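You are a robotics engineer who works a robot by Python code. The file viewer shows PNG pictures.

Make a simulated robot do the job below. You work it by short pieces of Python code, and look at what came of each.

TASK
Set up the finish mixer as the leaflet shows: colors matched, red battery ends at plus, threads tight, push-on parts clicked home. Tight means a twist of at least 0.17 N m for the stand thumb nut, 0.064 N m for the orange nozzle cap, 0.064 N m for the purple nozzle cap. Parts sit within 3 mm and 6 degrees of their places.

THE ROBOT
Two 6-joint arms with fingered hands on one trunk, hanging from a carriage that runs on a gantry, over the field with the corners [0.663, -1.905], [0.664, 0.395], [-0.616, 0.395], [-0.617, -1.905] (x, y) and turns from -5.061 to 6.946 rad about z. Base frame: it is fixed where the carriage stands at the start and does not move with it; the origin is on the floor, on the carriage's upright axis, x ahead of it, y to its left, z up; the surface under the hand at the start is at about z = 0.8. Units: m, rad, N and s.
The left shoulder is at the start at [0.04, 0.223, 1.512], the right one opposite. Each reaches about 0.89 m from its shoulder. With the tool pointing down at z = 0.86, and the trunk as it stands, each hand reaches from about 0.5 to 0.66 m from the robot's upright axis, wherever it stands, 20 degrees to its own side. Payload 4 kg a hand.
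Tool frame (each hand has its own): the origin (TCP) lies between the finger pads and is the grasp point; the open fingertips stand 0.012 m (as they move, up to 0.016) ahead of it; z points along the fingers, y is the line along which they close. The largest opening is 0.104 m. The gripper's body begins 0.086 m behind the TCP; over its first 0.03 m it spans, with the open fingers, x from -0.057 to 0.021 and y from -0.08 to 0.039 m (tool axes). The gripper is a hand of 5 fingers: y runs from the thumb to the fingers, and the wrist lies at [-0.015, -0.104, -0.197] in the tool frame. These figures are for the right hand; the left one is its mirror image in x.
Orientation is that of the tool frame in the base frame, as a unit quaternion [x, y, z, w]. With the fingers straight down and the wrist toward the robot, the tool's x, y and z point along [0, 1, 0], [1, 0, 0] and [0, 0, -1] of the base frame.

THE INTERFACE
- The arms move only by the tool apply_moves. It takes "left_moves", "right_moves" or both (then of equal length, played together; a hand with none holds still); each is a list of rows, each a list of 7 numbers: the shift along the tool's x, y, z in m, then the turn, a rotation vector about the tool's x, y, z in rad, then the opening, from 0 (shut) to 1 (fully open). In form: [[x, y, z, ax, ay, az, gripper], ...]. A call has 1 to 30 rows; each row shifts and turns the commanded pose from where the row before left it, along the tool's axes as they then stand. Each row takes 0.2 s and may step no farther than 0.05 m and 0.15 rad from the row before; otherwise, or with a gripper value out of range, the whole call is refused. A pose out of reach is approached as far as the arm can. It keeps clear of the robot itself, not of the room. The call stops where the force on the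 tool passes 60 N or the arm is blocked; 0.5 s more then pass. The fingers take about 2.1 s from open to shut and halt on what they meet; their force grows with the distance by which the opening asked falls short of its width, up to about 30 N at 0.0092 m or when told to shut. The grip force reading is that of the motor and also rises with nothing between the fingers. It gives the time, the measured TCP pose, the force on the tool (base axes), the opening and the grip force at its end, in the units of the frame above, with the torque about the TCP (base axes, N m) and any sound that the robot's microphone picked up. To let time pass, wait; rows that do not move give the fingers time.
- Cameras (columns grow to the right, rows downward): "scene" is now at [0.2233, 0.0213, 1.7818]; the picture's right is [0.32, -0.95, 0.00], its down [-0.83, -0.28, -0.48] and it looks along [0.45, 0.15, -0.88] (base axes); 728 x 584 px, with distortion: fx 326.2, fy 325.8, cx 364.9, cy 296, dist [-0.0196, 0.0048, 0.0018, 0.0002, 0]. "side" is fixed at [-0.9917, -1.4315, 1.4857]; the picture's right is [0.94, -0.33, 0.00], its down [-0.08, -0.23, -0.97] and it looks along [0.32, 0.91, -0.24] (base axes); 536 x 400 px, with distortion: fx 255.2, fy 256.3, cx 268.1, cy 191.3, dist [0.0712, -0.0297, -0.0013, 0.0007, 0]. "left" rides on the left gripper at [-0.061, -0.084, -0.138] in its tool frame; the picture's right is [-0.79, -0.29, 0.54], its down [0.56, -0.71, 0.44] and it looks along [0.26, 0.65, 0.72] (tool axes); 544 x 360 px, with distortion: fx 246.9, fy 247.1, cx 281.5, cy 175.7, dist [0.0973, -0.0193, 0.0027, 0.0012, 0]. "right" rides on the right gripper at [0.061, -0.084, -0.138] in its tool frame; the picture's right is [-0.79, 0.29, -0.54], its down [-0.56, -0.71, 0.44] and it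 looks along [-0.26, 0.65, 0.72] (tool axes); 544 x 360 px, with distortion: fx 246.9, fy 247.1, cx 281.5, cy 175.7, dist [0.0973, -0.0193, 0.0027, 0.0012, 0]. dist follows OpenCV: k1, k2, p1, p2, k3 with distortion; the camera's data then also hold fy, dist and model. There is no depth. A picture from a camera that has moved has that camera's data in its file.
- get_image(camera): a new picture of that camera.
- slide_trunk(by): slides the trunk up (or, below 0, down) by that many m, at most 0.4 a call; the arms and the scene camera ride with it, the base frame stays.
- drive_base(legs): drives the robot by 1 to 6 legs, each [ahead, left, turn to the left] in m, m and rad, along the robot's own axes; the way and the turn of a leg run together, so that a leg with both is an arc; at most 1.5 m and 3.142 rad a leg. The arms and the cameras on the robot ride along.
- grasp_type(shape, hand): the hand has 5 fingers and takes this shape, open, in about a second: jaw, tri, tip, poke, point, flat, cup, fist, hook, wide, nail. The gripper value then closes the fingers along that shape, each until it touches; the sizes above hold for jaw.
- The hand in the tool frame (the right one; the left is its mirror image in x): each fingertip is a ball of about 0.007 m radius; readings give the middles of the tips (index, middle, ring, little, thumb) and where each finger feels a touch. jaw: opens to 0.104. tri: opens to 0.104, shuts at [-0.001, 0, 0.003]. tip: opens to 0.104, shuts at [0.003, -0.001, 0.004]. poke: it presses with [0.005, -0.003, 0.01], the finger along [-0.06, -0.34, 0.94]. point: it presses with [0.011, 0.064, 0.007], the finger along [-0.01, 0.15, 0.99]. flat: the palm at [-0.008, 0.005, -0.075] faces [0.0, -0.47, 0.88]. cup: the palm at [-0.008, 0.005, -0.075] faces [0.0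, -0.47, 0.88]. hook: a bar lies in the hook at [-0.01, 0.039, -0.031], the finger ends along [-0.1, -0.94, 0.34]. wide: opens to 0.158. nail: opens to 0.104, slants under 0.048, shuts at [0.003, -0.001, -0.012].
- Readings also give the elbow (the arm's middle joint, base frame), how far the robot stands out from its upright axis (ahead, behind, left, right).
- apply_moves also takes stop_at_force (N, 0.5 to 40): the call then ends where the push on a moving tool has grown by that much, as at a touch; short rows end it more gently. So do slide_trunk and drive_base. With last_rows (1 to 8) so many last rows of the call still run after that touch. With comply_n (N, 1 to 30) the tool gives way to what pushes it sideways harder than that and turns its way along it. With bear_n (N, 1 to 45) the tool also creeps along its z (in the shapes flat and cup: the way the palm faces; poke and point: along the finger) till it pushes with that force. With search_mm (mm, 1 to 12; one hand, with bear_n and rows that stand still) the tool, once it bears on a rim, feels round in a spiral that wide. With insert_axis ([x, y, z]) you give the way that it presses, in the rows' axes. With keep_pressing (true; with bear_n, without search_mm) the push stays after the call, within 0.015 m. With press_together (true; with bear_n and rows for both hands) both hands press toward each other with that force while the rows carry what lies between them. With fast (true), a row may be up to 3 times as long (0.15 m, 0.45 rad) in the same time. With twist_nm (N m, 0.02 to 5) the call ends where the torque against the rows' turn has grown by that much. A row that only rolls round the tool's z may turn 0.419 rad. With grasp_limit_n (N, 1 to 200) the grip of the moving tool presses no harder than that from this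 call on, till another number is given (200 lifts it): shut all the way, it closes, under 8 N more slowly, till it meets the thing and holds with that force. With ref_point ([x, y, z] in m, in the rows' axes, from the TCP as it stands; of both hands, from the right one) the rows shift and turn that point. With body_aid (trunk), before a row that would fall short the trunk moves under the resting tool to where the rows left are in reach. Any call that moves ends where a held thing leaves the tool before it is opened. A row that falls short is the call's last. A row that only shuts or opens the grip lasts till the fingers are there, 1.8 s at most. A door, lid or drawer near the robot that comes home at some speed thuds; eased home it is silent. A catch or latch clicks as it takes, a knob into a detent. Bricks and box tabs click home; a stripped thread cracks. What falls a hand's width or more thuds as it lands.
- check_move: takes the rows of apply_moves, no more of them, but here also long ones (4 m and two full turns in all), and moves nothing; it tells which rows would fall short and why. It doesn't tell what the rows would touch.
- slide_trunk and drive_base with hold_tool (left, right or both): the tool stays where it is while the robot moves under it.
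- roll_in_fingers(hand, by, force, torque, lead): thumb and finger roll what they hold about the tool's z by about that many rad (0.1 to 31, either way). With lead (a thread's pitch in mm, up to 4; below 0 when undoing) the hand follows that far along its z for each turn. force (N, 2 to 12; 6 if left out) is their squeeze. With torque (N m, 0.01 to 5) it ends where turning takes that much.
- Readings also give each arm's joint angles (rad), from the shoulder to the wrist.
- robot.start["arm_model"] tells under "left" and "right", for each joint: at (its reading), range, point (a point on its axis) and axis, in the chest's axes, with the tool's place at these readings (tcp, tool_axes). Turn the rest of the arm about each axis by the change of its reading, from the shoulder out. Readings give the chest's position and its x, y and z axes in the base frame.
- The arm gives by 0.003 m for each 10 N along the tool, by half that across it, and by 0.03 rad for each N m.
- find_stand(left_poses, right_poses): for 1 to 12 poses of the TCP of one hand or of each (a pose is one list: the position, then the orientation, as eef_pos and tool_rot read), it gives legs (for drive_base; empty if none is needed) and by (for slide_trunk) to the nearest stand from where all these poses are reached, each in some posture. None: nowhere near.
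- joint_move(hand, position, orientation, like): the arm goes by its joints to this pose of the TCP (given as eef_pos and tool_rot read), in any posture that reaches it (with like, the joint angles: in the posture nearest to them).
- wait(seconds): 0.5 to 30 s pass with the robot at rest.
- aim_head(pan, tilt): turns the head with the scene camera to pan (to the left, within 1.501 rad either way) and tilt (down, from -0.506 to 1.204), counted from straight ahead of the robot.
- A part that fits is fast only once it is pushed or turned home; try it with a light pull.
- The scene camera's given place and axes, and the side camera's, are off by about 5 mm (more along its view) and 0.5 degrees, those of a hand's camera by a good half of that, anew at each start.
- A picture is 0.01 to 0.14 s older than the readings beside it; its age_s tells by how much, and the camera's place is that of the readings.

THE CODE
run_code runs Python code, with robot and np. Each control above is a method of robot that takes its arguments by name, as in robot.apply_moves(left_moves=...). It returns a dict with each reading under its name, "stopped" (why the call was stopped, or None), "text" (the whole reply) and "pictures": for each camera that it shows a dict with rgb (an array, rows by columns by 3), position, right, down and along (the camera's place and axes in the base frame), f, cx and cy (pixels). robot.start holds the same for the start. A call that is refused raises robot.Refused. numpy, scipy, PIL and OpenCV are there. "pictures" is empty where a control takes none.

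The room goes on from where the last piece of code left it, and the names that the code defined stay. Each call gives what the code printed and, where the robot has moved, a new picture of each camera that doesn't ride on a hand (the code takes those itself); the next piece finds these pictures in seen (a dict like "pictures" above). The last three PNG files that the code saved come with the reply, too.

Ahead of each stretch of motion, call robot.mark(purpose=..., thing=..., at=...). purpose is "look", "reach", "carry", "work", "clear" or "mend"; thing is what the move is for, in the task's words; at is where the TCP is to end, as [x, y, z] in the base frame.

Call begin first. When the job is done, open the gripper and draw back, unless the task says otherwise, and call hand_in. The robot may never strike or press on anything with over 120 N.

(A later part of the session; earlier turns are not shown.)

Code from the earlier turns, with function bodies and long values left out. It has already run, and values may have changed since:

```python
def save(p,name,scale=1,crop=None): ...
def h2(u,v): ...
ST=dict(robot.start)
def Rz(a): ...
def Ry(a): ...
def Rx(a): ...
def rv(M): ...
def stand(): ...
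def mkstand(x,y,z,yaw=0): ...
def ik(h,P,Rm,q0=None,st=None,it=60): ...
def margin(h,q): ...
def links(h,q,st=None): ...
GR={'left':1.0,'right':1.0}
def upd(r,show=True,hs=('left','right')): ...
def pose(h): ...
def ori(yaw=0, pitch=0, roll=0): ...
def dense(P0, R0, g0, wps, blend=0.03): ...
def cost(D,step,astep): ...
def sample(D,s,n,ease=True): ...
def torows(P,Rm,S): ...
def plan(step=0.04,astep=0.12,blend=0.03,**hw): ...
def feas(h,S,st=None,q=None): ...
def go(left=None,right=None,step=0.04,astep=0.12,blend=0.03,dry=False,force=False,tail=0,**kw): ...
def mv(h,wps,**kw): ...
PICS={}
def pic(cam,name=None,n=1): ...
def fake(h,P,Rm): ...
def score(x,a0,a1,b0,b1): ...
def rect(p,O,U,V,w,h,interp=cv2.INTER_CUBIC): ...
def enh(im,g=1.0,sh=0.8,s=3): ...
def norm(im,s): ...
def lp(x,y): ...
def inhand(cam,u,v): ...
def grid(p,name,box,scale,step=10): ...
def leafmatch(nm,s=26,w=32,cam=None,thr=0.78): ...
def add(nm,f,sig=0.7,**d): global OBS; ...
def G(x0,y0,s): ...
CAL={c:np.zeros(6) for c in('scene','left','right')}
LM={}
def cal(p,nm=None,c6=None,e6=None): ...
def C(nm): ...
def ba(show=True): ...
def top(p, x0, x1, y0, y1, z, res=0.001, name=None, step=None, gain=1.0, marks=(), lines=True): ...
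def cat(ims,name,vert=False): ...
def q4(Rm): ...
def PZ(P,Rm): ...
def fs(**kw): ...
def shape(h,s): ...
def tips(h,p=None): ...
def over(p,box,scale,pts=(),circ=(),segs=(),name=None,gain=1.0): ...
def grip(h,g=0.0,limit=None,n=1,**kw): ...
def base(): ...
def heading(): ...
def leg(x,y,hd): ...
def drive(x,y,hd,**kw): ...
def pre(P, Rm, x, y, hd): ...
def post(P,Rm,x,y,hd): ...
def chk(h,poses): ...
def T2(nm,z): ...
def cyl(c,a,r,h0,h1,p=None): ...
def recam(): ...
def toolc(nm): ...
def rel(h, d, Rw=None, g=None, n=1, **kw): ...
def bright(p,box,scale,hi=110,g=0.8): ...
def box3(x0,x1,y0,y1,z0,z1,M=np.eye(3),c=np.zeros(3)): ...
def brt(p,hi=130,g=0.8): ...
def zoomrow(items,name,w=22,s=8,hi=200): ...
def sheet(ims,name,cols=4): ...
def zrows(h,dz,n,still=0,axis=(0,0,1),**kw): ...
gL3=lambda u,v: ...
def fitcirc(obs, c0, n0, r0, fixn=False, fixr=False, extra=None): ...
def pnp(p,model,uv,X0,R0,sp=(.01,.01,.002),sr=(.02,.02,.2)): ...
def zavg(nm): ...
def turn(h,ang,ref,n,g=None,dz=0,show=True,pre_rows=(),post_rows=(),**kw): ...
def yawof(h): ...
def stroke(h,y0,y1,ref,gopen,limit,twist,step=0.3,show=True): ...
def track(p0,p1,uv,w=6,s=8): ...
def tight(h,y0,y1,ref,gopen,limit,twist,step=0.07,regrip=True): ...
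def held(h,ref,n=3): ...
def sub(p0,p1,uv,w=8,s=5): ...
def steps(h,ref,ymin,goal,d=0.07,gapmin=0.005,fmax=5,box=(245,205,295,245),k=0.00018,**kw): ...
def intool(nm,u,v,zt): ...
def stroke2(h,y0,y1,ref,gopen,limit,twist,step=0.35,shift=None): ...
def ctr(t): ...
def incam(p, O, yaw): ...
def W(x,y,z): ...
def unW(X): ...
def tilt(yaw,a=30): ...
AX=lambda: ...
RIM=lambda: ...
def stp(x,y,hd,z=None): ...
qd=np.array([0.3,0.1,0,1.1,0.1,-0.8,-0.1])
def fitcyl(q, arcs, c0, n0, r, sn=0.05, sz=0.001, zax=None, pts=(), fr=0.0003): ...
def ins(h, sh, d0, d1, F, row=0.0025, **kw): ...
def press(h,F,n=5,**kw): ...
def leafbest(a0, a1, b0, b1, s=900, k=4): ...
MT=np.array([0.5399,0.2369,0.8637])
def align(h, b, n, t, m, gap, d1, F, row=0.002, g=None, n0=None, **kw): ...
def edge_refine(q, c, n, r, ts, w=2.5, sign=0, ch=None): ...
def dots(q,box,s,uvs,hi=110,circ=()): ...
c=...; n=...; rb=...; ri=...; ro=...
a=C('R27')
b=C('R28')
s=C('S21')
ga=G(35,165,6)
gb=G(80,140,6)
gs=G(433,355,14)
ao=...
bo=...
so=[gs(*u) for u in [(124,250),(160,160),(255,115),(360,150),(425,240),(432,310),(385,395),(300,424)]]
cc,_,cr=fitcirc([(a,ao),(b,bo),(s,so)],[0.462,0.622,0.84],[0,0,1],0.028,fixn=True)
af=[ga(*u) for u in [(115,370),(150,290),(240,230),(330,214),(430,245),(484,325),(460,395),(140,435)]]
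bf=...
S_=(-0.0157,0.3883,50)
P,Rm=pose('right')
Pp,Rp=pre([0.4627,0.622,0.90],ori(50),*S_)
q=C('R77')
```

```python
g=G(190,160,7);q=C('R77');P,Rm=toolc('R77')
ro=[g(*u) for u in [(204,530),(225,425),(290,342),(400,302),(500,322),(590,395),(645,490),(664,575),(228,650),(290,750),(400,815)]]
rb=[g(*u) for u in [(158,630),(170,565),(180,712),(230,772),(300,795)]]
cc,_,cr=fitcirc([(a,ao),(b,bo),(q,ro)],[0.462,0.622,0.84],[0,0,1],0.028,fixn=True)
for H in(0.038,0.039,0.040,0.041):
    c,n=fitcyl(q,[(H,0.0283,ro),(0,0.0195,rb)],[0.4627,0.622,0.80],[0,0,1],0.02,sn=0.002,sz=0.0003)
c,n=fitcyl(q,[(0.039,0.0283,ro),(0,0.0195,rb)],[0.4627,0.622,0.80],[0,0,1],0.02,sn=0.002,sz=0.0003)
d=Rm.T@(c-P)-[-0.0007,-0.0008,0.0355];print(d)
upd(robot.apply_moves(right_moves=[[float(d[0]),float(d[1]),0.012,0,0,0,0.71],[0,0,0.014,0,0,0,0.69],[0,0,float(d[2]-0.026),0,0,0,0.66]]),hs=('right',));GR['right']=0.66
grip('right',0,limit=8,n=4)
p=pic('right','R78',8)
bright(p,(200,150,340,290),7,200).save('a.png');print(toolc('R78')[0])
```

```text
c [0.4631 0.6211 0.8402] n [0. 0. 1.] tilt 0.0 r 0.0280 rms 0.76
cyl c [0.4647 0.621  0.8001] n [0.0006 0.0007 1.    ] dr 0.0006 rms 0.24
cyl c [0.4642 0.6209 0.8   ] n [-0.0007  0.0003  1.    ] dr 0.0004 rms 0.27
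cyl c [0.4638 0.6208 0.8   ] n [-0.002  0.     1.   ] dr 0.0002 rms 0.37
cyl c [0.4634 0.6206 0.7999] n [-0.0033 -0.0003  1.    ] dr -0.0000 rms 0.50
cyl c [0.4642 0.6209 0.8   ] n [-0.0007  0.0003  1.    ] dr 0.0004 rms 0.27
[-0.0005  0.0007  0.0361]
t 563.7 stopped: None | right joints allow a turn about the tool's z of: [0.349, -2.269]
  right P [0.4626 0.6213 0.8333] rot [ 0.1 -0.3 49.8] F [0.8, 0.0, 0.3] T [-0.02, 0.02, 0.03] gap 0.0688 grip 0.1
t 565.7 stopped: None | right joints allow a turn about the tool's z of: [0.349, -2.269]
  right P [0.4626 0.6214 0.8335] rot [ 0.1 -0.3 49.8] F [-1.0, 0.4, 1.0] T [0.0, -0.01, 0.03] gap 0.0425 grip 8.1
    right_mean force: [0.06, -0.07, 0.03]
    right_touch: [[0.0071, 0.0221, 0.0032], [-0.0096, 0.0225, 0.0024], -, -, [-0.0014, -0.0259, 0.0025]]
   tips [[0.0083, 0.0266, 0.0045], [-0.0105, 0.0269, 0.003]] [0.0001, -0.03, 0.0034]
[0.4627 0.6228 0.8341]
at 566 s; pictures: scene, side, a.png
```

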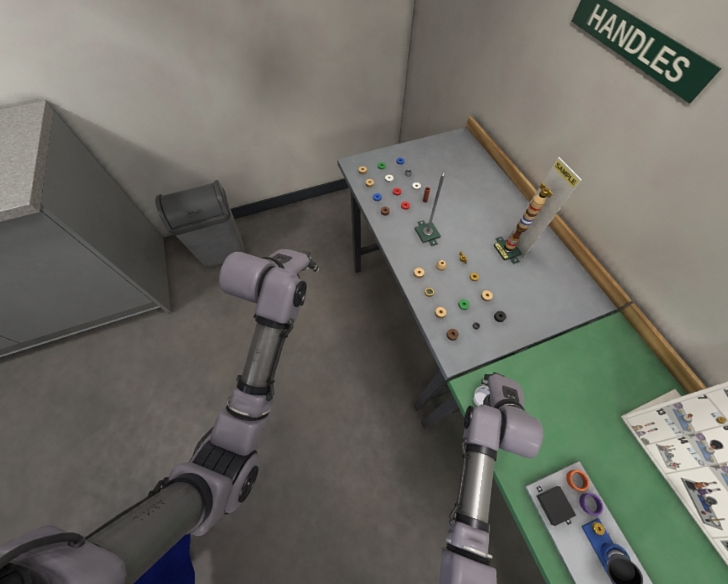

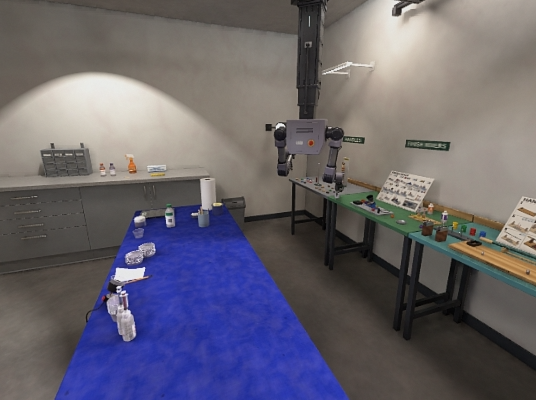

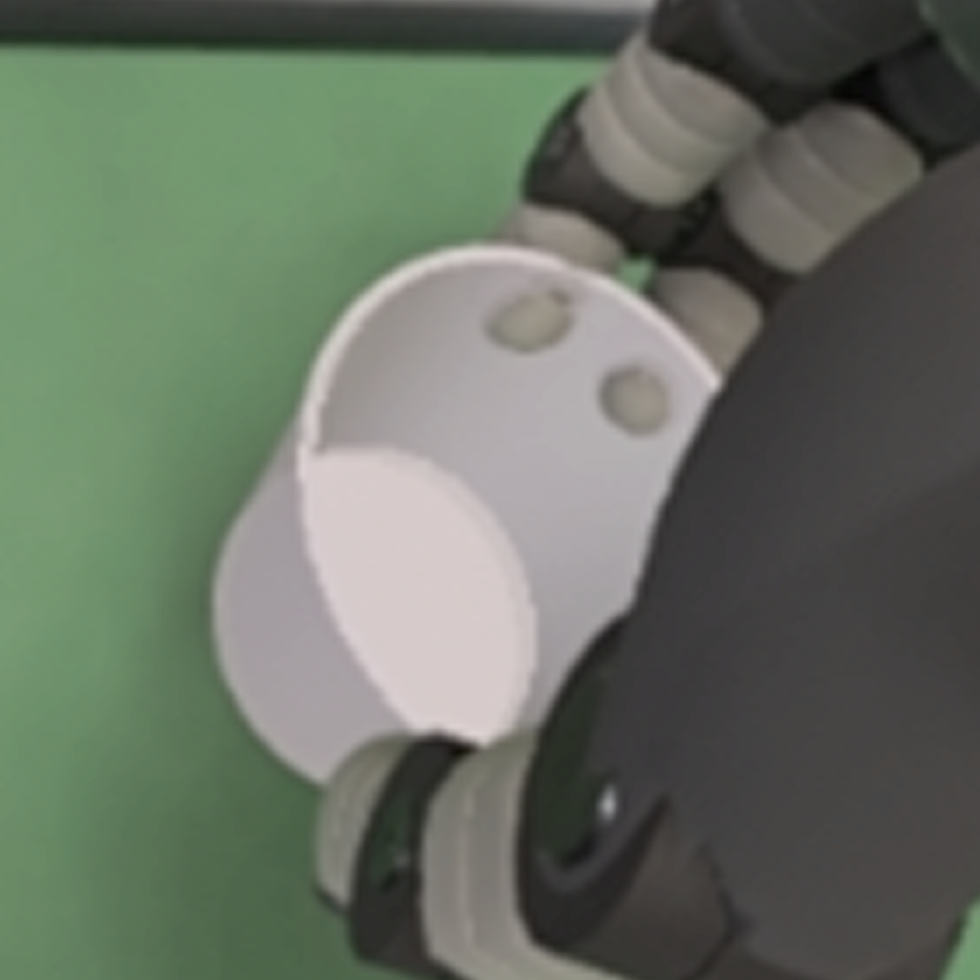

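```python
q0=np.array(ST['right_joint angles'])
for x,y,hd in [(0.0,0.39,29),(0.0,0.35,28),(0.0,0.33,25),(0.02,0.36,30),(0.03,0.39,30)]:
    st=stp(x,y,hd);print('stand',x,y,hd)
    for nm,P,Rm in [('ball',[0.712,0.0,0.813],ori(-5)),('sock',MT+AX()*0.06,tilt(0)),('sock',MT+AX()*0.06,tilt(-15)),('sock',MT+AX()*0.12,tilt(-15))]:
        q,e=ik('right',P,Rm,qd,st,200);print('  ',nm,round(e,4),round(margin('right',q),2),q.round(2))
```

```text
stand 0.0 0.39 29
   ball 0.0 0.53 [ 0.35  0.63  0.    0.56  0.67 -0.45  0.  ]
   sock 0.0 0.6 [-0.51  0.2   0.    1.72 -1.2  -0.52  1.6 ]
   sock 0.0 0.51 [-0.47  0.11  0.    1.72 -1.21 -0.67  1.72]
   sock 0.0001 0.44 [-0.57  0.04  0.    1.95 -1.12 -0.72  1.52]
stand 0.0 0.35 28
   ball 0.0 0.66 [ 0.32  0.56  0.    0.69  0.45 -0.5   0.21]
   sock 0.0001 0.46 [-0.44  0.06  0.    1.7  -1.24 -0.5   1.47]
   sock 0.0002 0.38 [-0.4  -0.02  0.    1.68 -1.28 -0.65  1.65]
   sock 0.0 0.28 [-0.49 -0.12  0.    1.92 -1.2  -0.67  1.42]
stand 0.0 0.33 25
   ball 0.0001 0.63 [ 0.4   0.48  0.    0.66  0.34 -0.51  0.21]
   sock 0.0 0.36 [-0.37 -0.05  0.    1.67 -1.26 -0.45  1.37]
   sock 0.0 0.29 [-0.34 -0.11  0.    1.64 -1.35 -0.6   1.6 ]
   sock 0.0 0.17 [-0.44 -0.23  0.    1.87 -1.25 -0.6   1.34]
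stand 0.02 0.36 30
   ball 0.0 0.83 [ 0.13  0.62  0.    0.87  0.46 -0.51  0.35]
   sock 0.0 0.5 [-0.53  0.1   0.    1.75 -1.29 -0.53  1.59]
   sock 0.0 0.41 [-0.49  0.01  0.    1.73 -1.3  -0.67  1.72]
   sock 0.0001 0.31 [-0.59 -0.09  0.    1.96 -1.23 -0.68  1.52]
stand 0.03 0.39 30
   ball 0.0 0.83 [ 0.09  0.67  0.    0.86  0.56 -0.48  0.29]
   sock 0.0001 0.55 [-0.6   0.19  0.    1.77 -1.3  -0.54  1.7 ]
   sock 0.0001 0.49 [-0.56  0.09  0.    1.76 -1.28 -0.68  1.79]
   sock 0.0 0.41 [-0.66  0.01  0.    1.99 -1.21 -0.7   1.6 ]
at 566 s; pictures: none, as the robot has not moved
```

```python
robot.mark(purpose='carry',thing='cup',at=[float(x) for x in MT+AX()*0.06])
P,Rm=pose('right')
mv('right',[(P+[0,0,0.02],Rm,0),(P+[0.02,-0.05,0.115],ori(44),0)],step=0.04,blend=0.02)
drive(0.015,0.388,30)
mv('right',[(MT+AX()*0.125+[0,0.015,0],tilt(0),0),(MT+AX()*0.094+tilt(0)@[0.001,0.001,0],tilt(0),0)],step=0.035,blend=0.02)
p=pic('right','R79',10)
q=C('R79');P,Rm=toolc('R79')
hb=P+Rm@[-0.001,-0.001,0.0345]
over(brt(q,170),(180,165,320,305),7,circ=[(MT+AX()*0.0497,0.0277,AX()),(hb-Rm[:,2]*0.039,0.0286,Rm[:,2]),(hb,0.02,Rm[:,2])],name='a.png');bright(p,(180,165,320,305),7,150).save('b.png')
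```

```text
t 567.2 stopped: None | right joints allow a turn about the tool's z of: [0.349, -1.92]
  right P [0.4841 0.5714 0.9489] rot [-0.1  0.1 44.4] F [0.6, 0.6, -1.2] T [-0.04, -0.01, -0.04] gap 0.0417 grip 8.4
    right_touch: [[0.0068, 0.0223, 0.0029], [-0.0084, 0.0214, 0.0031], -, -, [-0.0008, -0.0252, 0.0025]]
t 568.8 stopped: None | 
  left P [0.3434 0.8979 1.0302] rot [-0.2  0.2 30. ] F [-0.2, -0.4, -0.5] T [0.02, -0.02, 0.03] gap 0.104 grip 0.0
  right P [0.5482 0.3859 0.949 ] rot [ 0.   0.2 24.1] F [-1.0, 0.7, 0.4] T [-0.01, 0.0, 0.01] gap 0.0417 grip 7.7
    right_touch: [[0.0073, 0.0224, 0.0033], [-0.0085, 0.0221, 0.0026], -, -, [-0.0004, -0.0246, 0.0019]]
  base [0.0151, 0.3871, 0.519] 0.5189972696537819
t 571.1 stopped: None | right joints allow a turn about the tool's z of: [2.443, -0.524]
  right P [0.4937 0.2405 0.9446] rot [ -0.4 -29.9  -1.3] F [-0.9, 0.2, 0.2] T [0.01, 0.0, -0.03] gap 0.0415 grip 8.4
    right_touch: [[0.0067, 0.022, 0.003], [-0.0089, 0.0223, 0.0036], -, -, [-0.0016, -0.0252, 0.0021]]
at 571 s; pictures: scene, side, a.png, b.png
```

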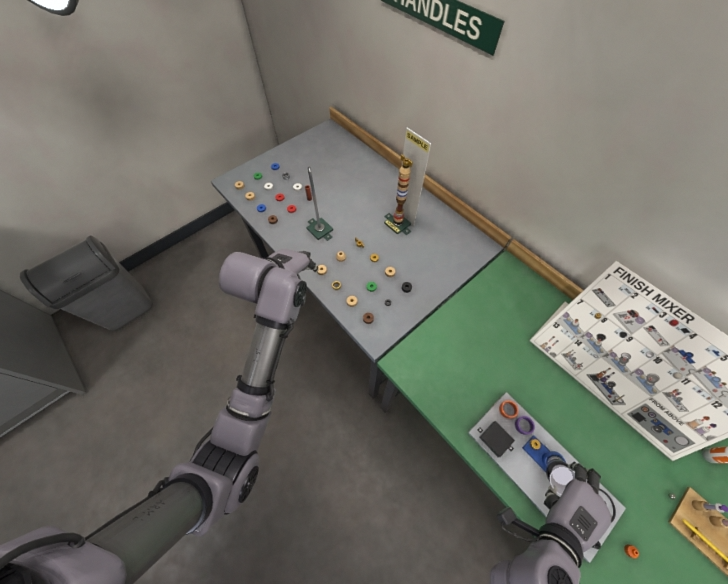

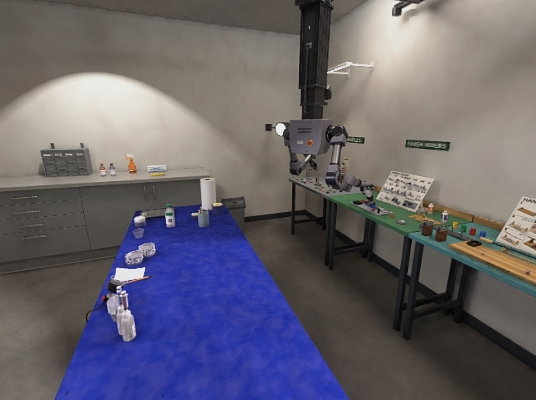

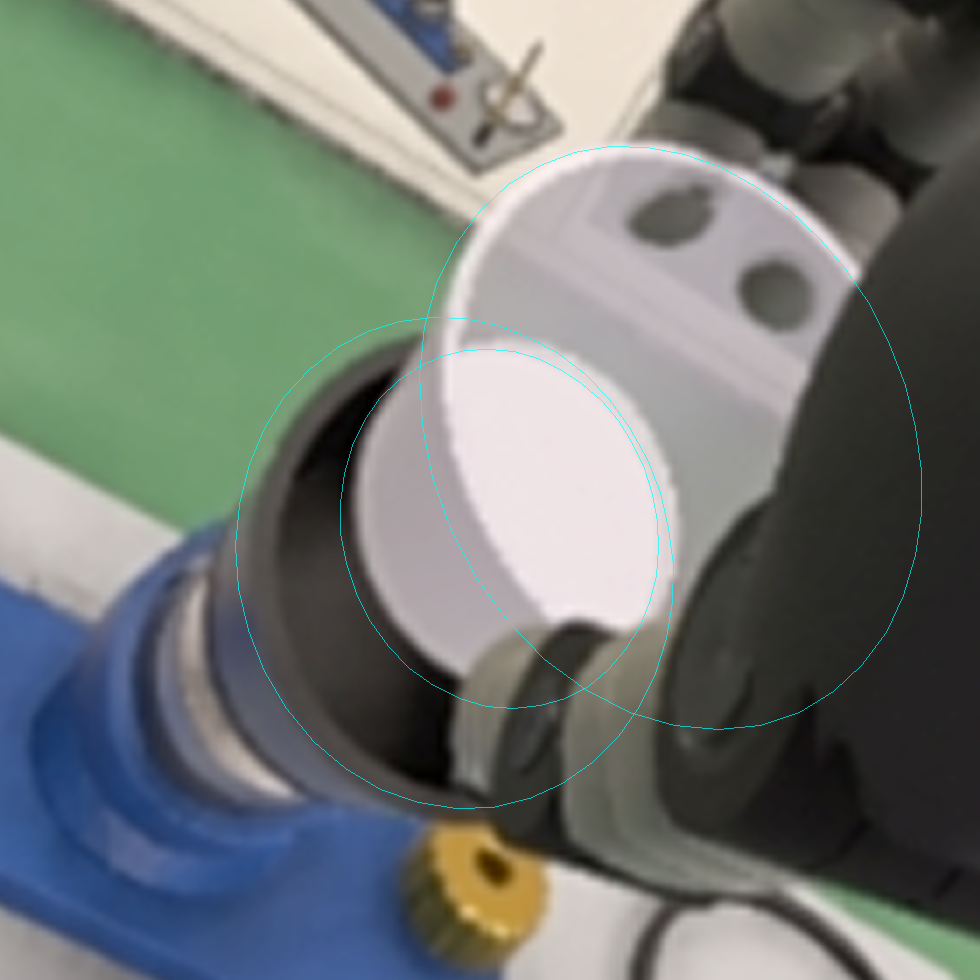

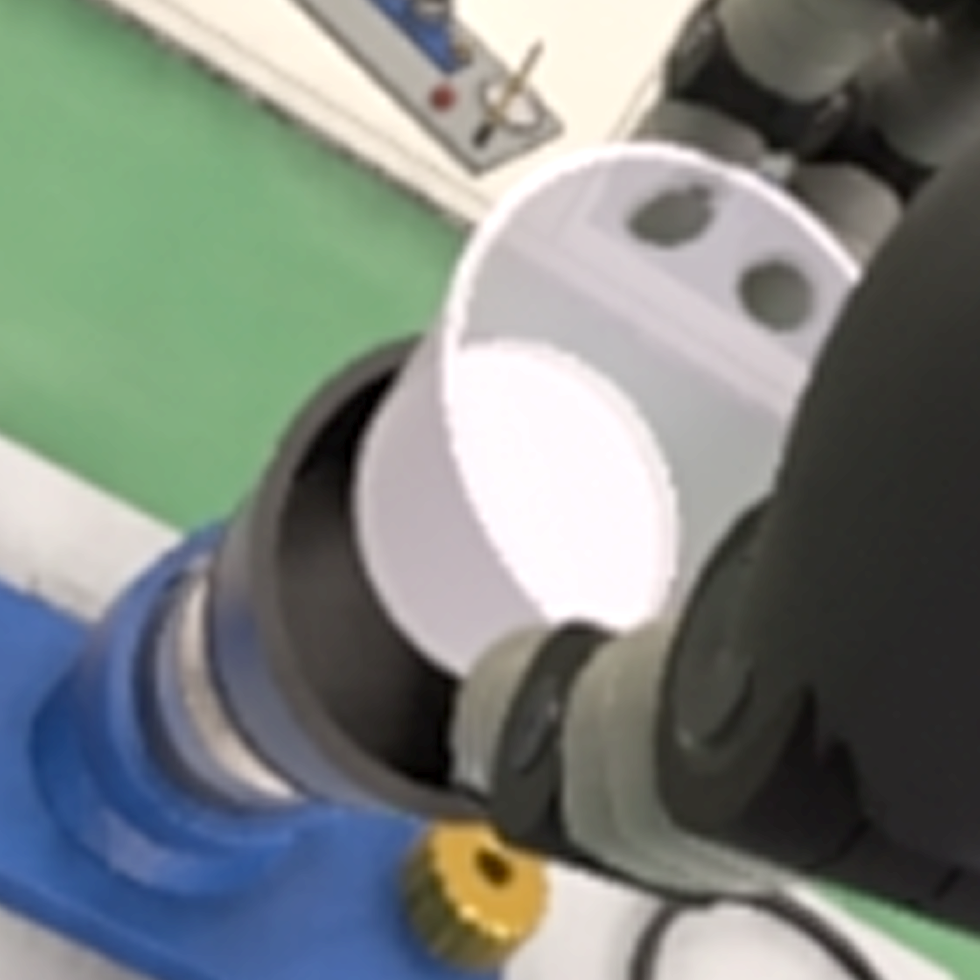

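```python
g=G(180,165,7);q=C('R79');P,Rm=toolc('R79')
ro=[g(*u) for u in [(440,360),(452,275),(490,205),(555,158),(630,140),(720,160),(800,208),(855,268),(455,460),(495,545),(545,615)]]
rb=[g(*u) for u in [(355,490),(368,420),(372,570),(415,640),(460,675)]]
for z in(0.032,0.0335,0.035):
    c,n=fitcyl(q,[(0.039,0.0285,ro),(0,0.0198,rb)],P+Rm@[0,0,z],-Rm[:,2],0.02,sn=0.08,sz=0.0003,fr=0.0003)
    print('cup',(Rm.T@(c-P)).round(4),(Rm.T@n).round(3))
hi=[g(*u) for u in [(276,560),(290,475),(335,405),(390,372),(295,665),(350,745),(420,785)]]
ho=[g(*u) for u in [(290,420),(345,365),(415,335),(400,812),(460,822)]]
hb=[g(*u) for u in [(208,620),(225,705),(270,770)]]
hc,hn=fitcyl(q,[(0,0.0277,ho),(0,0.0246,hi),(-0.027,0.0226,hb)],MT+AX()*0.0497,AX(),0.02,sn=0.01,sz=0.001,fr=0.0001)
print('holder',(Rm.T@(hc-P)).round(4),(Rm.T@hn).round(3),P,pose('right')[0])
```

```text
cyl c [0.5108 0.2382 0.9167] n [-0.4874  0.0066  0.8731] dr -0.0009 rms 0.32
cup [-0.0003 -0.0007  0.0322] [-0.005  0.012 -1.   ]
cyl c [0.5123 0.2376 0.9159] n [-0.4863  0.0057  0.8738] dr -0.0006 rms 0.29
cup [-0.0008  0.0002  0.0337] [-0.006  0.013 -1.   ]
cyl c [0.5137 0.237  0.915 ] n [-0.485   0.0049  0.8745] dr -0.0003 rms 0.27
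cup [-0.0014  0.001   0.0351] [-0.007  0.014 -1.   ]
cyl c [0.5143 0.2356 0.906 ] n [-0.5003  0.012   0.8658] dr -0.0000 rms 0.21
holder [-0.0027 -0.0029  0.0433] [-0.    -0.003 -1.   ] [0.4954 0.2388 0.945 ] [0.4937 0.2405 0.9446]
at 571 s; pictures: none, as the robot has not moved
```

```python
align('right',[-0.0008,0.0002,0.0335],[-0.005,0.008,-1],[-0.0025,-0.0027,0.0435],[0,-0.002,-1],0.002,0.031,2.5,row=0.0035)
p=pic('right','R80',10);bright(p,(200,165,330,295),8,150).save('a.png')
```

```text
t 573.8 stopped: stopped in row 11 (right hand): the force on the tool changed by as much as was asked; the commanded pose now lies on the row's line, as far along as the tool got | right joints allow a turn about the tool's z of: [2.443, -0.524] | stopped in row 11 (right hand): the force on the tool changed by as much as was asked; the commanded pose now lies on the row's line, as far along as the tool got
  right P [0.5087 0.2385 0.9164] rot [ -0.4 -30.6  -1.5] F [-1.0, 0.0, 0.9] T [0.01, 0.08, 0.03] gap 0.0415 grip 7.5
    right_touch: [[0.0068, 0.0231, 0.0031], [-0.0078, 0.0233, 0.0034], -, -, [-0.0018, -0.0259, 0.0028]]
   part point past target: 0.0219, aside [ 0.0001  0.0022 -0.    ] F tool [-0.  -0.4 -1.3]
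at 574 s; pictures: scene, side, a.png
```

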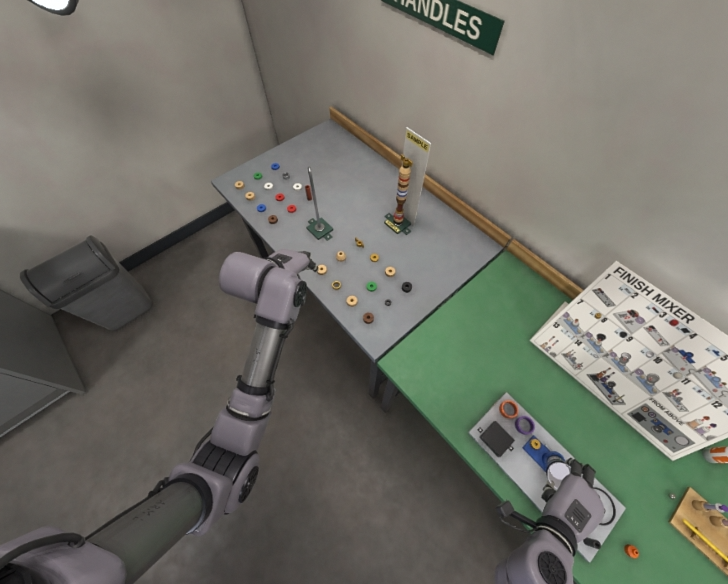

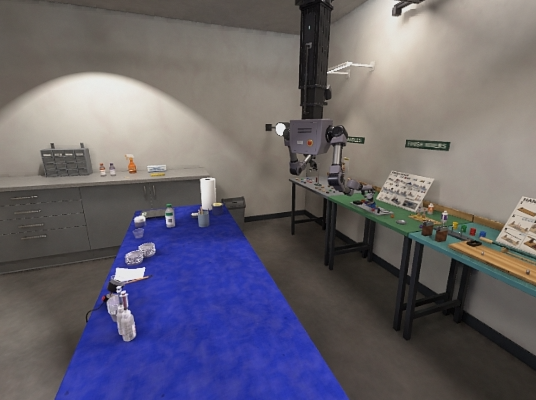

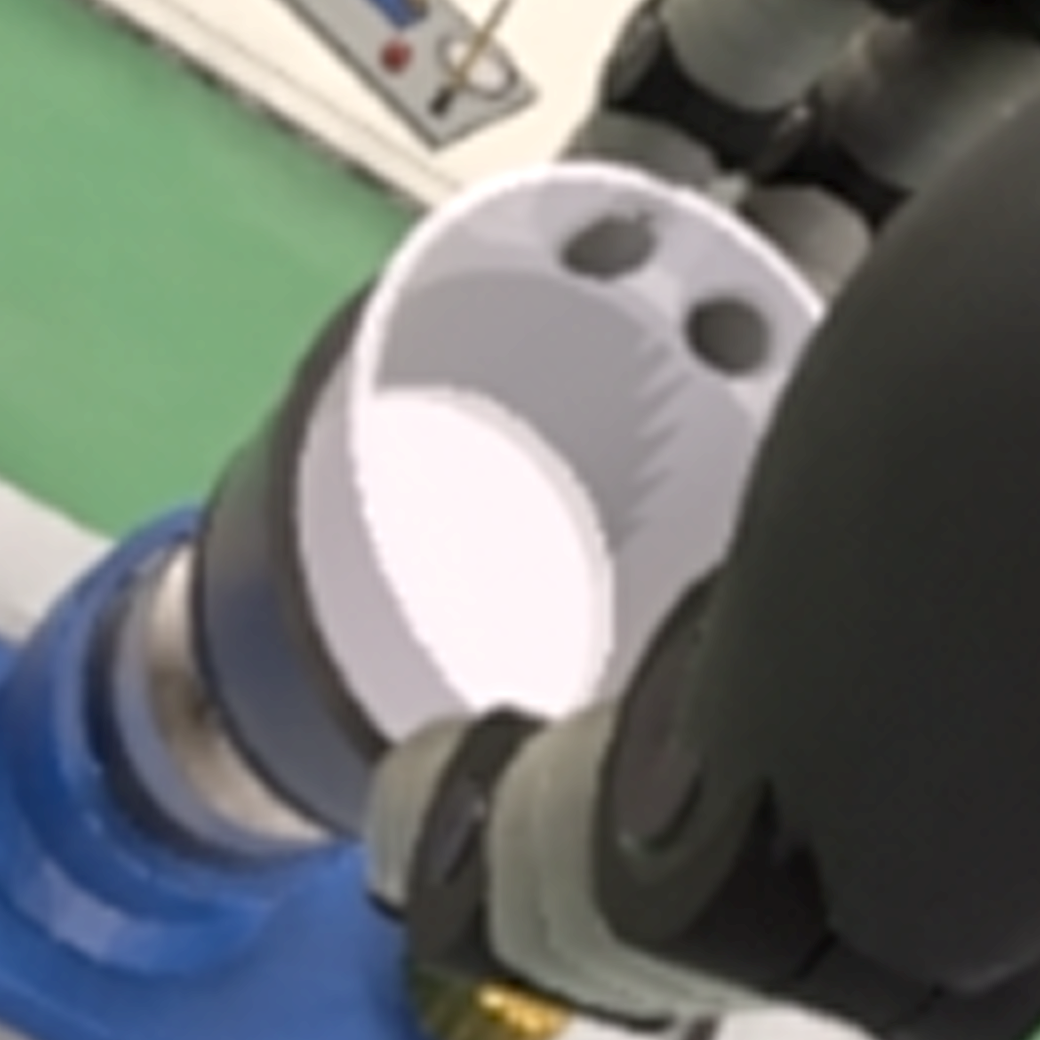

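```python
robot.mark(purpose='work',thing='cup',at=[float(x) for x in pose('right')[0]])
press('right',6,5)
p=pic('right','R81',10);bright(p,(200,165,330,295),8,150).save('a.png')
```

```text
t 575.0 stopped: None | right joints allow a turn about the tool's z of: [2.443, -0.524]
  right P [0.5089 0.2385 0.916 ] rot [ -0.4 -30.8  -1.4] F [-3.3, -1.0, 4.8] T [0.02, 0.03, -0.05] gap 0.0415 grip 8.4
    right_mean force: [-2.5, -0.52, 4.05]
    right_touch: [[0.0068, 0.0223, 0.0026], [-0.0092, 0.0232, 0.0055], -, -, [-0.0009, -0.0253, 0.0042]]
   went (tool) [ 0.     -0.      0.0004] F tool [-1.1 -0.4 -5.8]
at 575 s; pictures: scene, side, a.png
```

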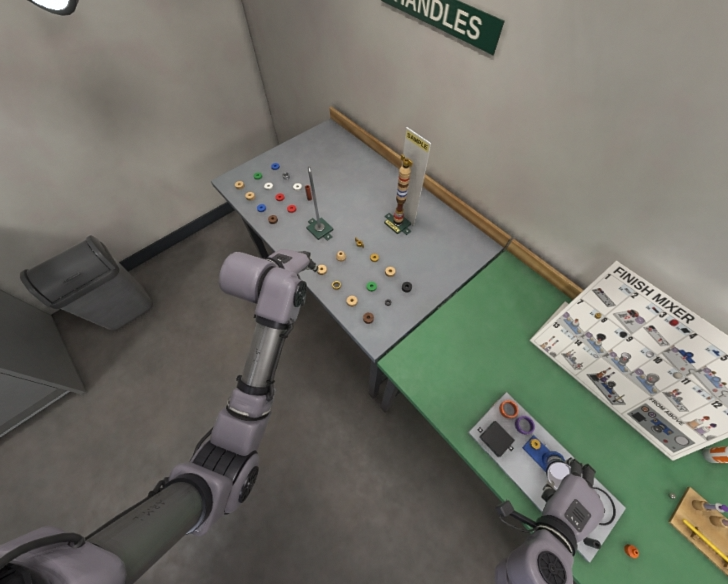

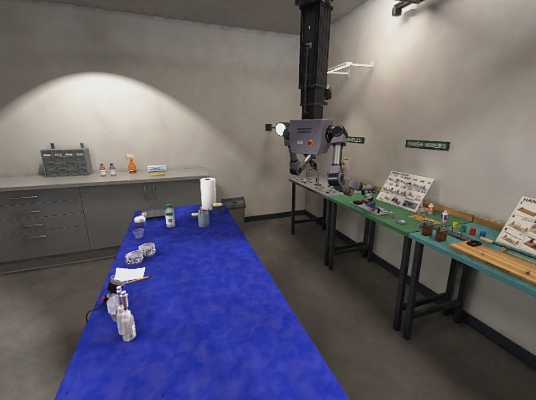

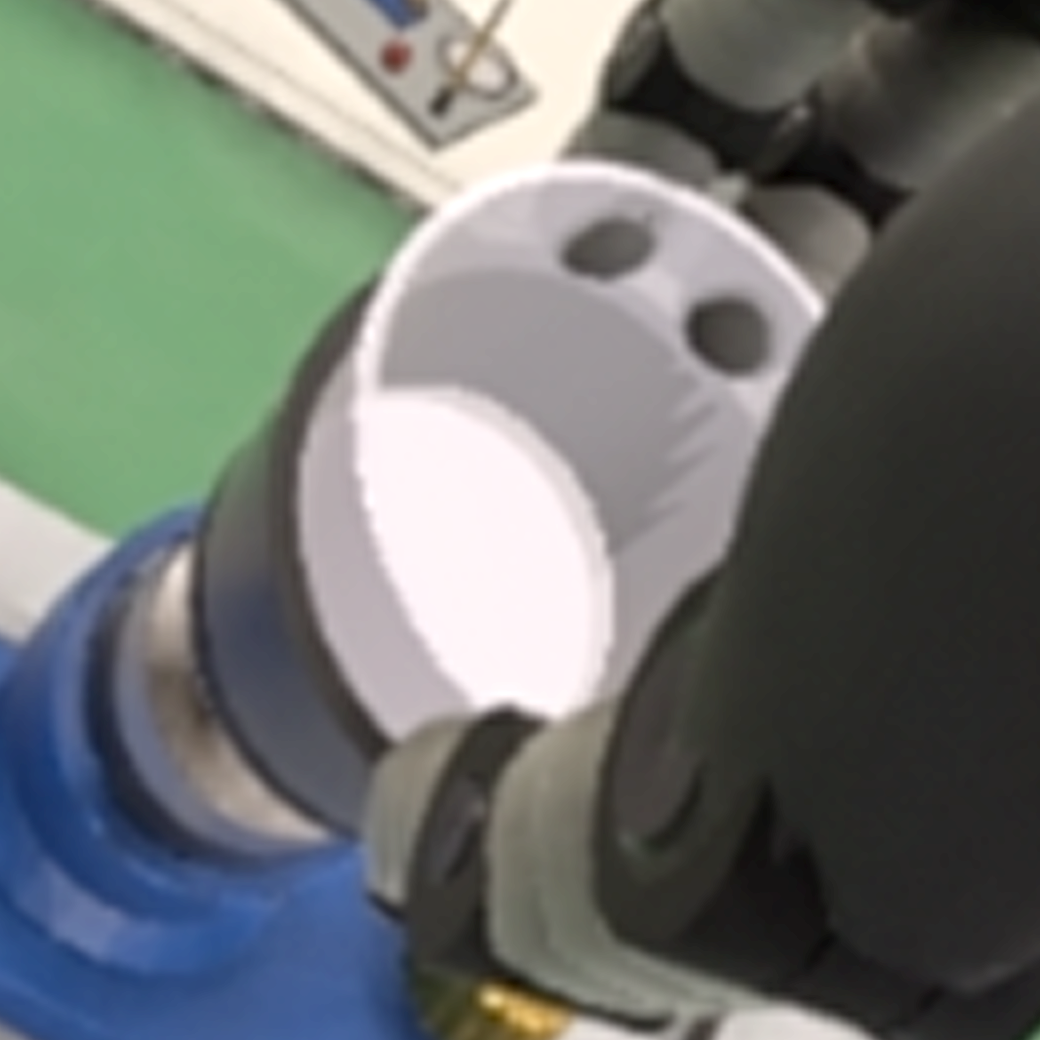

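```python
robot.mark(purpose='clear',thing='cup',at=[float(x) for x in MT+AX()*0.11])
upd(robot.apply_moves(right_moves=[[0,0,-0.002,0,0,0,0],[0,0,0,0,0,0,0.66],[0,0,-0.02,0,0,0,0.68],[0,0,-0.03,0,0,0,0.68]]),hs=('right',));GR['right']=0.68
p=pic('right','R82',10);s=pic('scene','S22',8)
bright(p,(170,165,310,305),7,150).save('a.png');save(p,'b.png',2)
CR=lambda: MT+AX()*0.0647
qL=np.array(ST['left_joint angles']);print(qL)
for x,y,hd in [(0.015,0.087,-30),(0.03,0.05,-25),(0.05,0.0,-20),(0.05,0.06,-30)]:
    st=stp(x,y,hd);print('stand',x,y,hd)
    for nm,P,Rm in [('ball',[0.712,0.0,0.813],ori(5)),('cup',CR(),tilt(0)),('cup',CR()+AX()*0.05,tilt(0)),('cup20',CR(),tilt(10,20))]:
        q,e=ik('left',P,Rm,qL,st,200);print('  ',nm,round(e,4),round(margin('left',q),2),q.round(2))
```

```text
t 577.3 stopped: None | right joints allow a turn about the tool's z of: [1.222, -0.524]
  right P [0.4847 0.2403 0.9591] rot [ -0.3 -30.5  -1.4] F [0.1, -0.1, 0.0] T [0.0, 0.01, -0.03] gap 0.0716 grip 0.0
[ 0.248  0.03   0.     1.857  0.024 -1.463  0.014]
stand 0.015 0.087 -30
   ball 0.0202 0.0 [ 0.81 -0.05  0.    0.03 -1.01 -0.47  1.48]
   cup 0.0001 0.57 [-0.59  0.22  0.    1.77 -1.24 -0.51  1.65]
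   cup 0.0001 0.47 [-0.68  0.19  0.    1.97 -1.12 -0.55  1.47]
   cup20 0.0 0.52 [-0.51  0.12  0.    1.9  -0.79 -0.72  1.23]
stand 0.03 0.05 -25
   ball 0.0001 0.3 [ 0.65 -0.1   0.    0.34 -0.81 -0.57  1.16]
   cup 0.0001 0.55 [-0.6   0.27  0.    1.77 -1.25 -0.43  1.68]
   cup 0.0 0.45 [-0.7   0.25  0.    1.97 -1.1  -0.49  1.49]
   cup20 0.0 0.54 [-0.53  0.14  0.    1.91 -0.73 -0.66  1.16]
stand 0.05 0.0 -20
   ball 0.0 0.28 [ 0.53 -0.13  0.    0.59 -0.69 -0.63  0.93]
   cup 0.0001 0.51 [-0.64  0.38  0.    1.75 -1.32 -0.37  1.83]
   cup 0.0001 0.4 [-0.76  0.4   0.    1.95 -1.15 -0.45  1.66]
   cup20 0.0 0.58 [-0.57  0.23  0.    1.92 -0.66 -0.59  1.14]
stand 0.05 0.06 -30
   ball 0.0 0.33 [ 0.47 -0.07  0.    0.69 -0.67 -0.72  1.04]
   cup 0.0 0.43 [-0.72  0.29  0.    1.81 -1.35 -0.53  1.85]
   cup 0.0 0.33 [-0.83  0.28  0.    2.   -1.26 -0.57  1.71]
   cup20 0.0 0.5 [-0.65  0.17  0.    1.94 -0.86 -0.69  1.37]
at 577 s; pictures: scene, side, a.png, b.png
```

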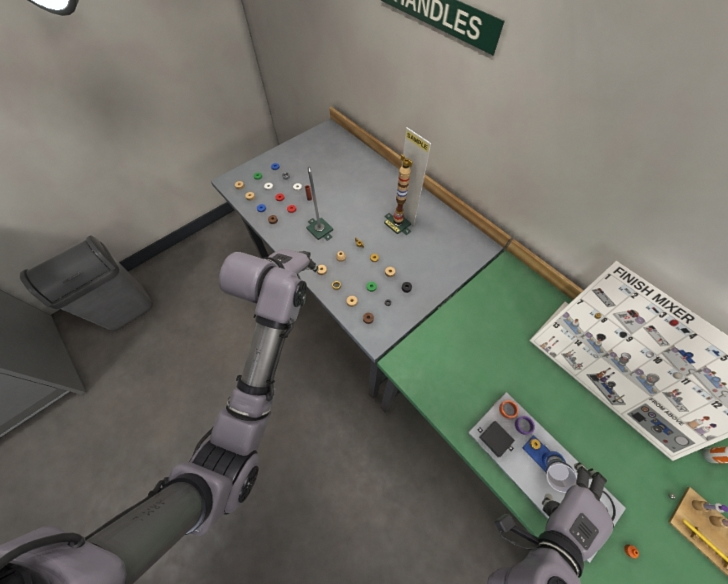

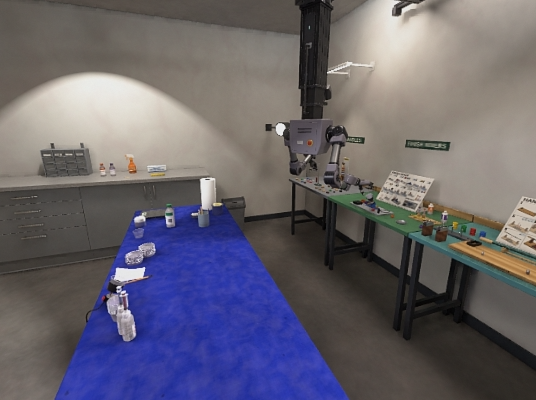

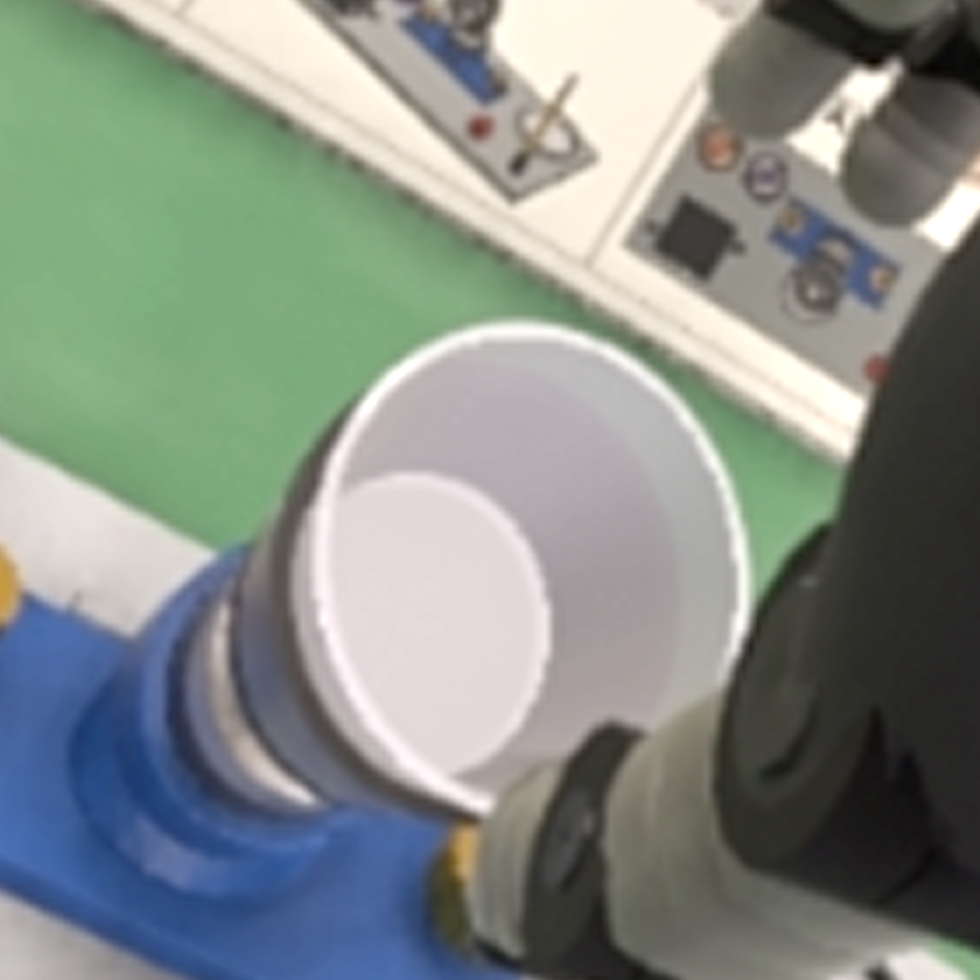

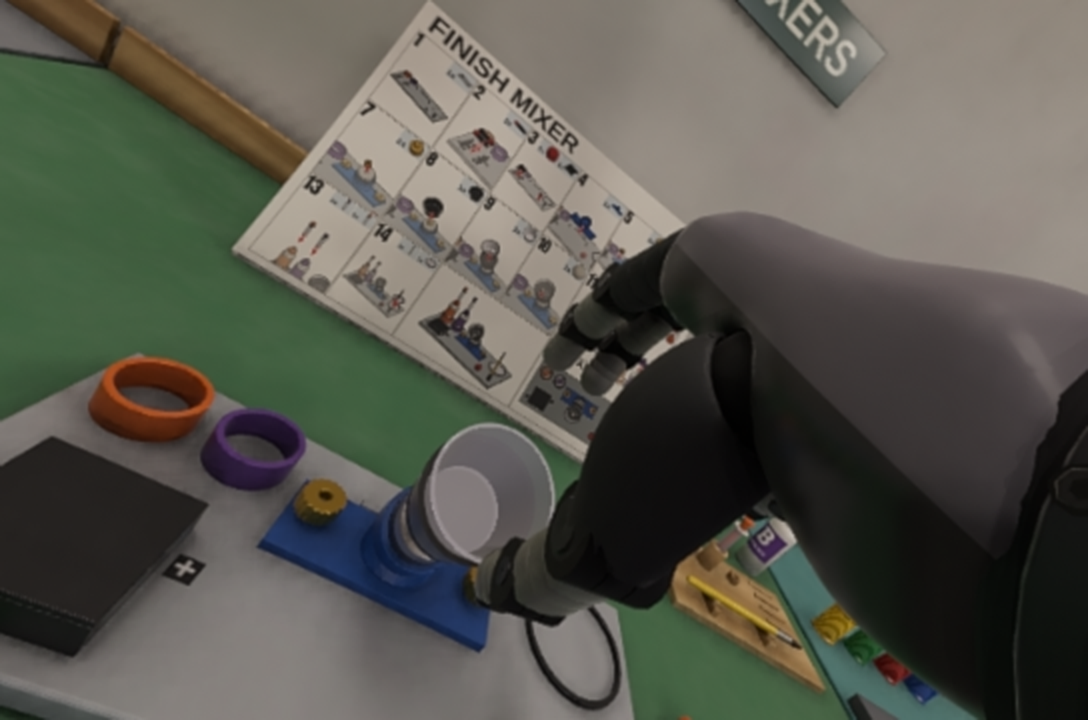

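```python
S_=(0.06,-0.02,-20)
ok=chk('left',[pre(P,Rm,*S_) for P,Rm in [([0.712,0.0,0.93],ori(3)),([0.712,0.0,0.813],ori(3)),([0.712,0.02,0.95],ori(3)),(CR()+AX()*0.05,tilt(5,25)),(CR()-AX()*0.01,tilt(5,25))]])
print(post(*pose('left'),*S_)[0],post([0.54,0.28,1.03],ori(25),*S_)[0],leg(*S_))
if ok:
    robot.mark(purpose='clear',thing='cup',at=[0.54,0.28,1.03])
    P,Rm=pose('right')
    mv('right',[(P+AX()*0.02+[0,0,0.015],Rm,0.68),([0.54,0.28,1.03],ori(25),0.62)],step=0.04,blend=0.02)
    robot.mark(purpose='reach',thing='steel ball',at=[0.712,0.0,0.813])
    drive(*S_)
    shape('left','tri')
    l=pic('left','L5',10);s=pic('scene','S23',10);r=pic('right','R83',6)
    save(l,'a.png',2);save(s,'b.png',2,(150,200,728,584))
```

```text
chk ok
[0.6624 0.0593 1.0304] [ 0.3177 -0.4896  1.03  ] [0.0105083730514809, -0.42256047490912757, -0.8676165715702067]
t 579.4 stopped: None | right joints allow a turn about the tool's z of: [1.571, -1.92]
  right P [0.5374 0.2791 1.0303] rot [-0.4  0.1 25.2] F [-0.5, -0.4, 0.8] T [-0.01, 0.03, -0.01] gap 0.0655 grip 0.0
t 582.3 stopped: None | 
  left P [0.6619 0.0614 1.0287] rot [ -0.1   0.2 -19.5] F [0.0, 0.2, 0.0] T [0.0, -0.03, 0.01] gap 0.104 grip 0.0
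  right P [ 0.3172 -0.4878  1.0297] rot [ -0.2   0.1 -24.7] F [0.5, -0.2, 0.1] T [0.0, -0.01, -0.02] gap 0.0655 grip 0.1
  base [0.0571, -0.0156, -0.348] -0.34796793500873435
t 583.2 stopped: None | 
left tri [[-0.011, 0.0577, 0.0036], [0.0097, 0.0595, 0.0043], [0.0261, -0.0084, -0.0511], [0.0418, -0.0101, -0.057], [-0.0002, -0.0592, 0.0024]] 0.104
at 583 s; pictures: scene, side, a.png, b.png
```

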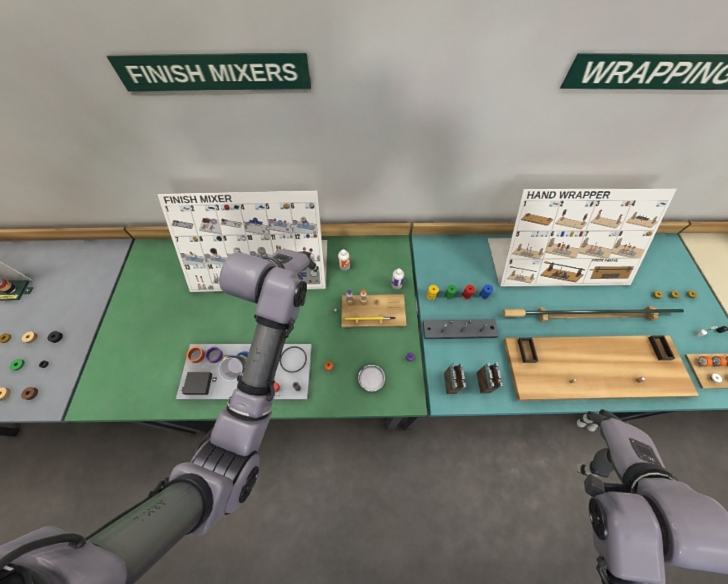

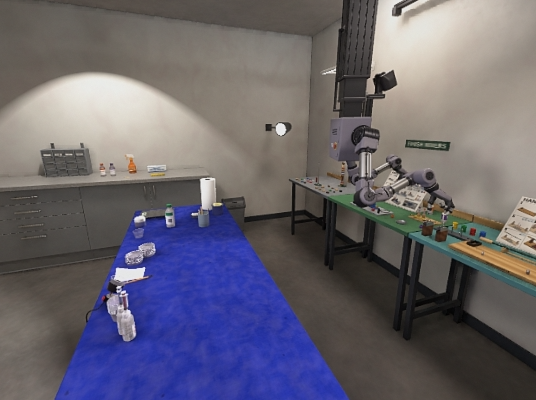

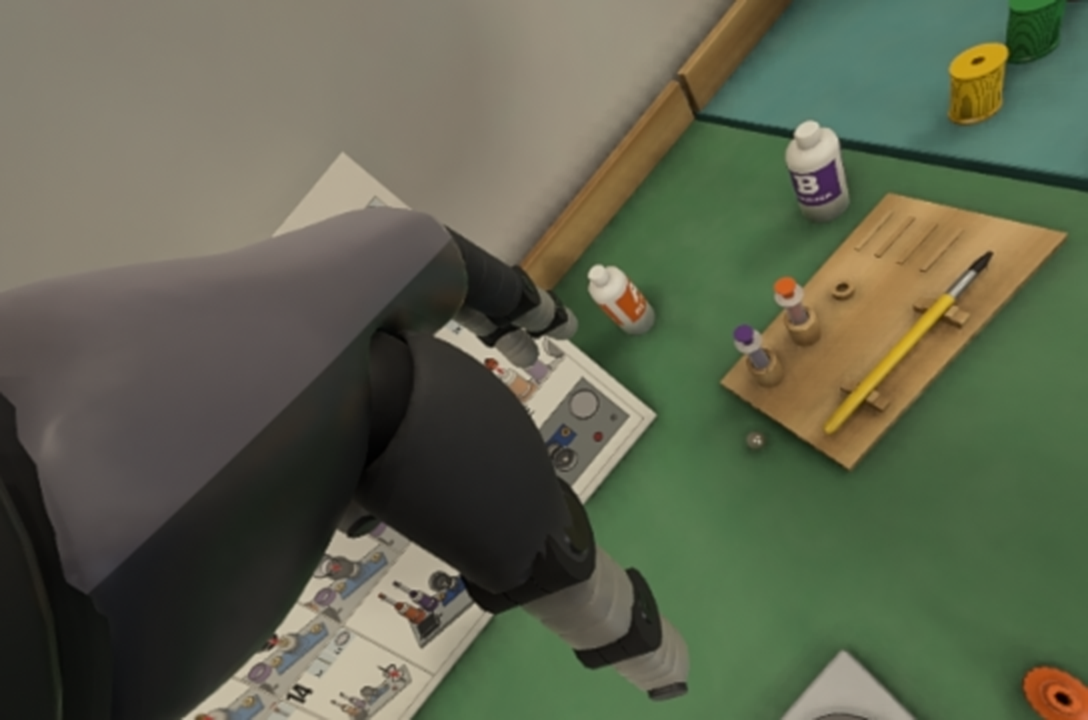

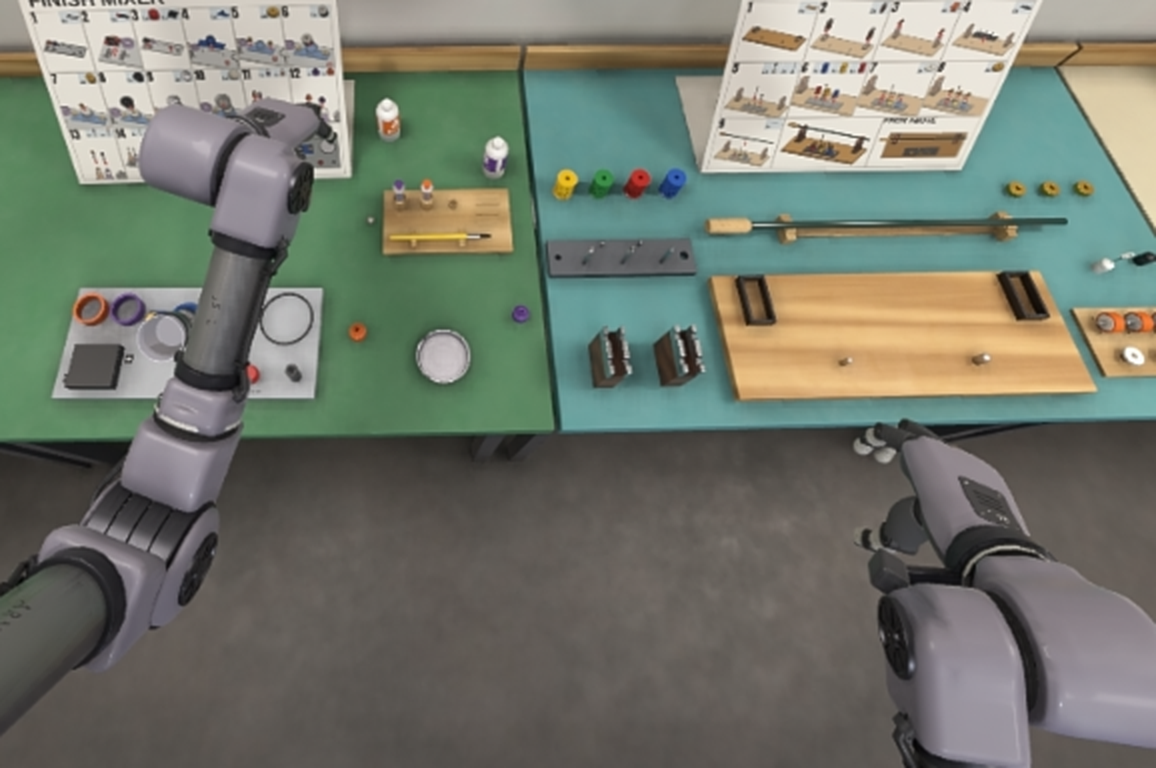

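```python
mv('left',[([0.705,0.012,0.93],ori(0),0.45),([0.712,0.003,0.875],ori(3),0.30)],step=0.04,blend=0.02)
l=pic('left','L6',10)
ks=['ball','syP','syO','rkFL','rkNL','rkFR','rkNR','rkhole','Atop','Btop']
over(C('L5'),(280,40,544,250),4,pts=[LM[k] for k in ks],name='a.png')
over(C('L6'),(250,40,544,290),4,pts=[LM[k] for k in ks],name='b.png')
print(CAL['left'],toolc('L6')[0])
```

```text
t 585.1 stopped: None | left joints allow a turn about the tool's z of: [1.571, -1.047]
  left P [0.7111 0.0023 0.8757] rot [0.  0.  2.8] F [0.0, 0.3, 0.7] T [0.03, 0.01, 0.03] gap 0.0328 grip 0.1
[-0.0032  0.0001  0.0008  0.0051  0.0012  0.0001] [0.7116 0.0008 0.8766]
at 585 s; pictures: scene, side, a.png, b.png
```

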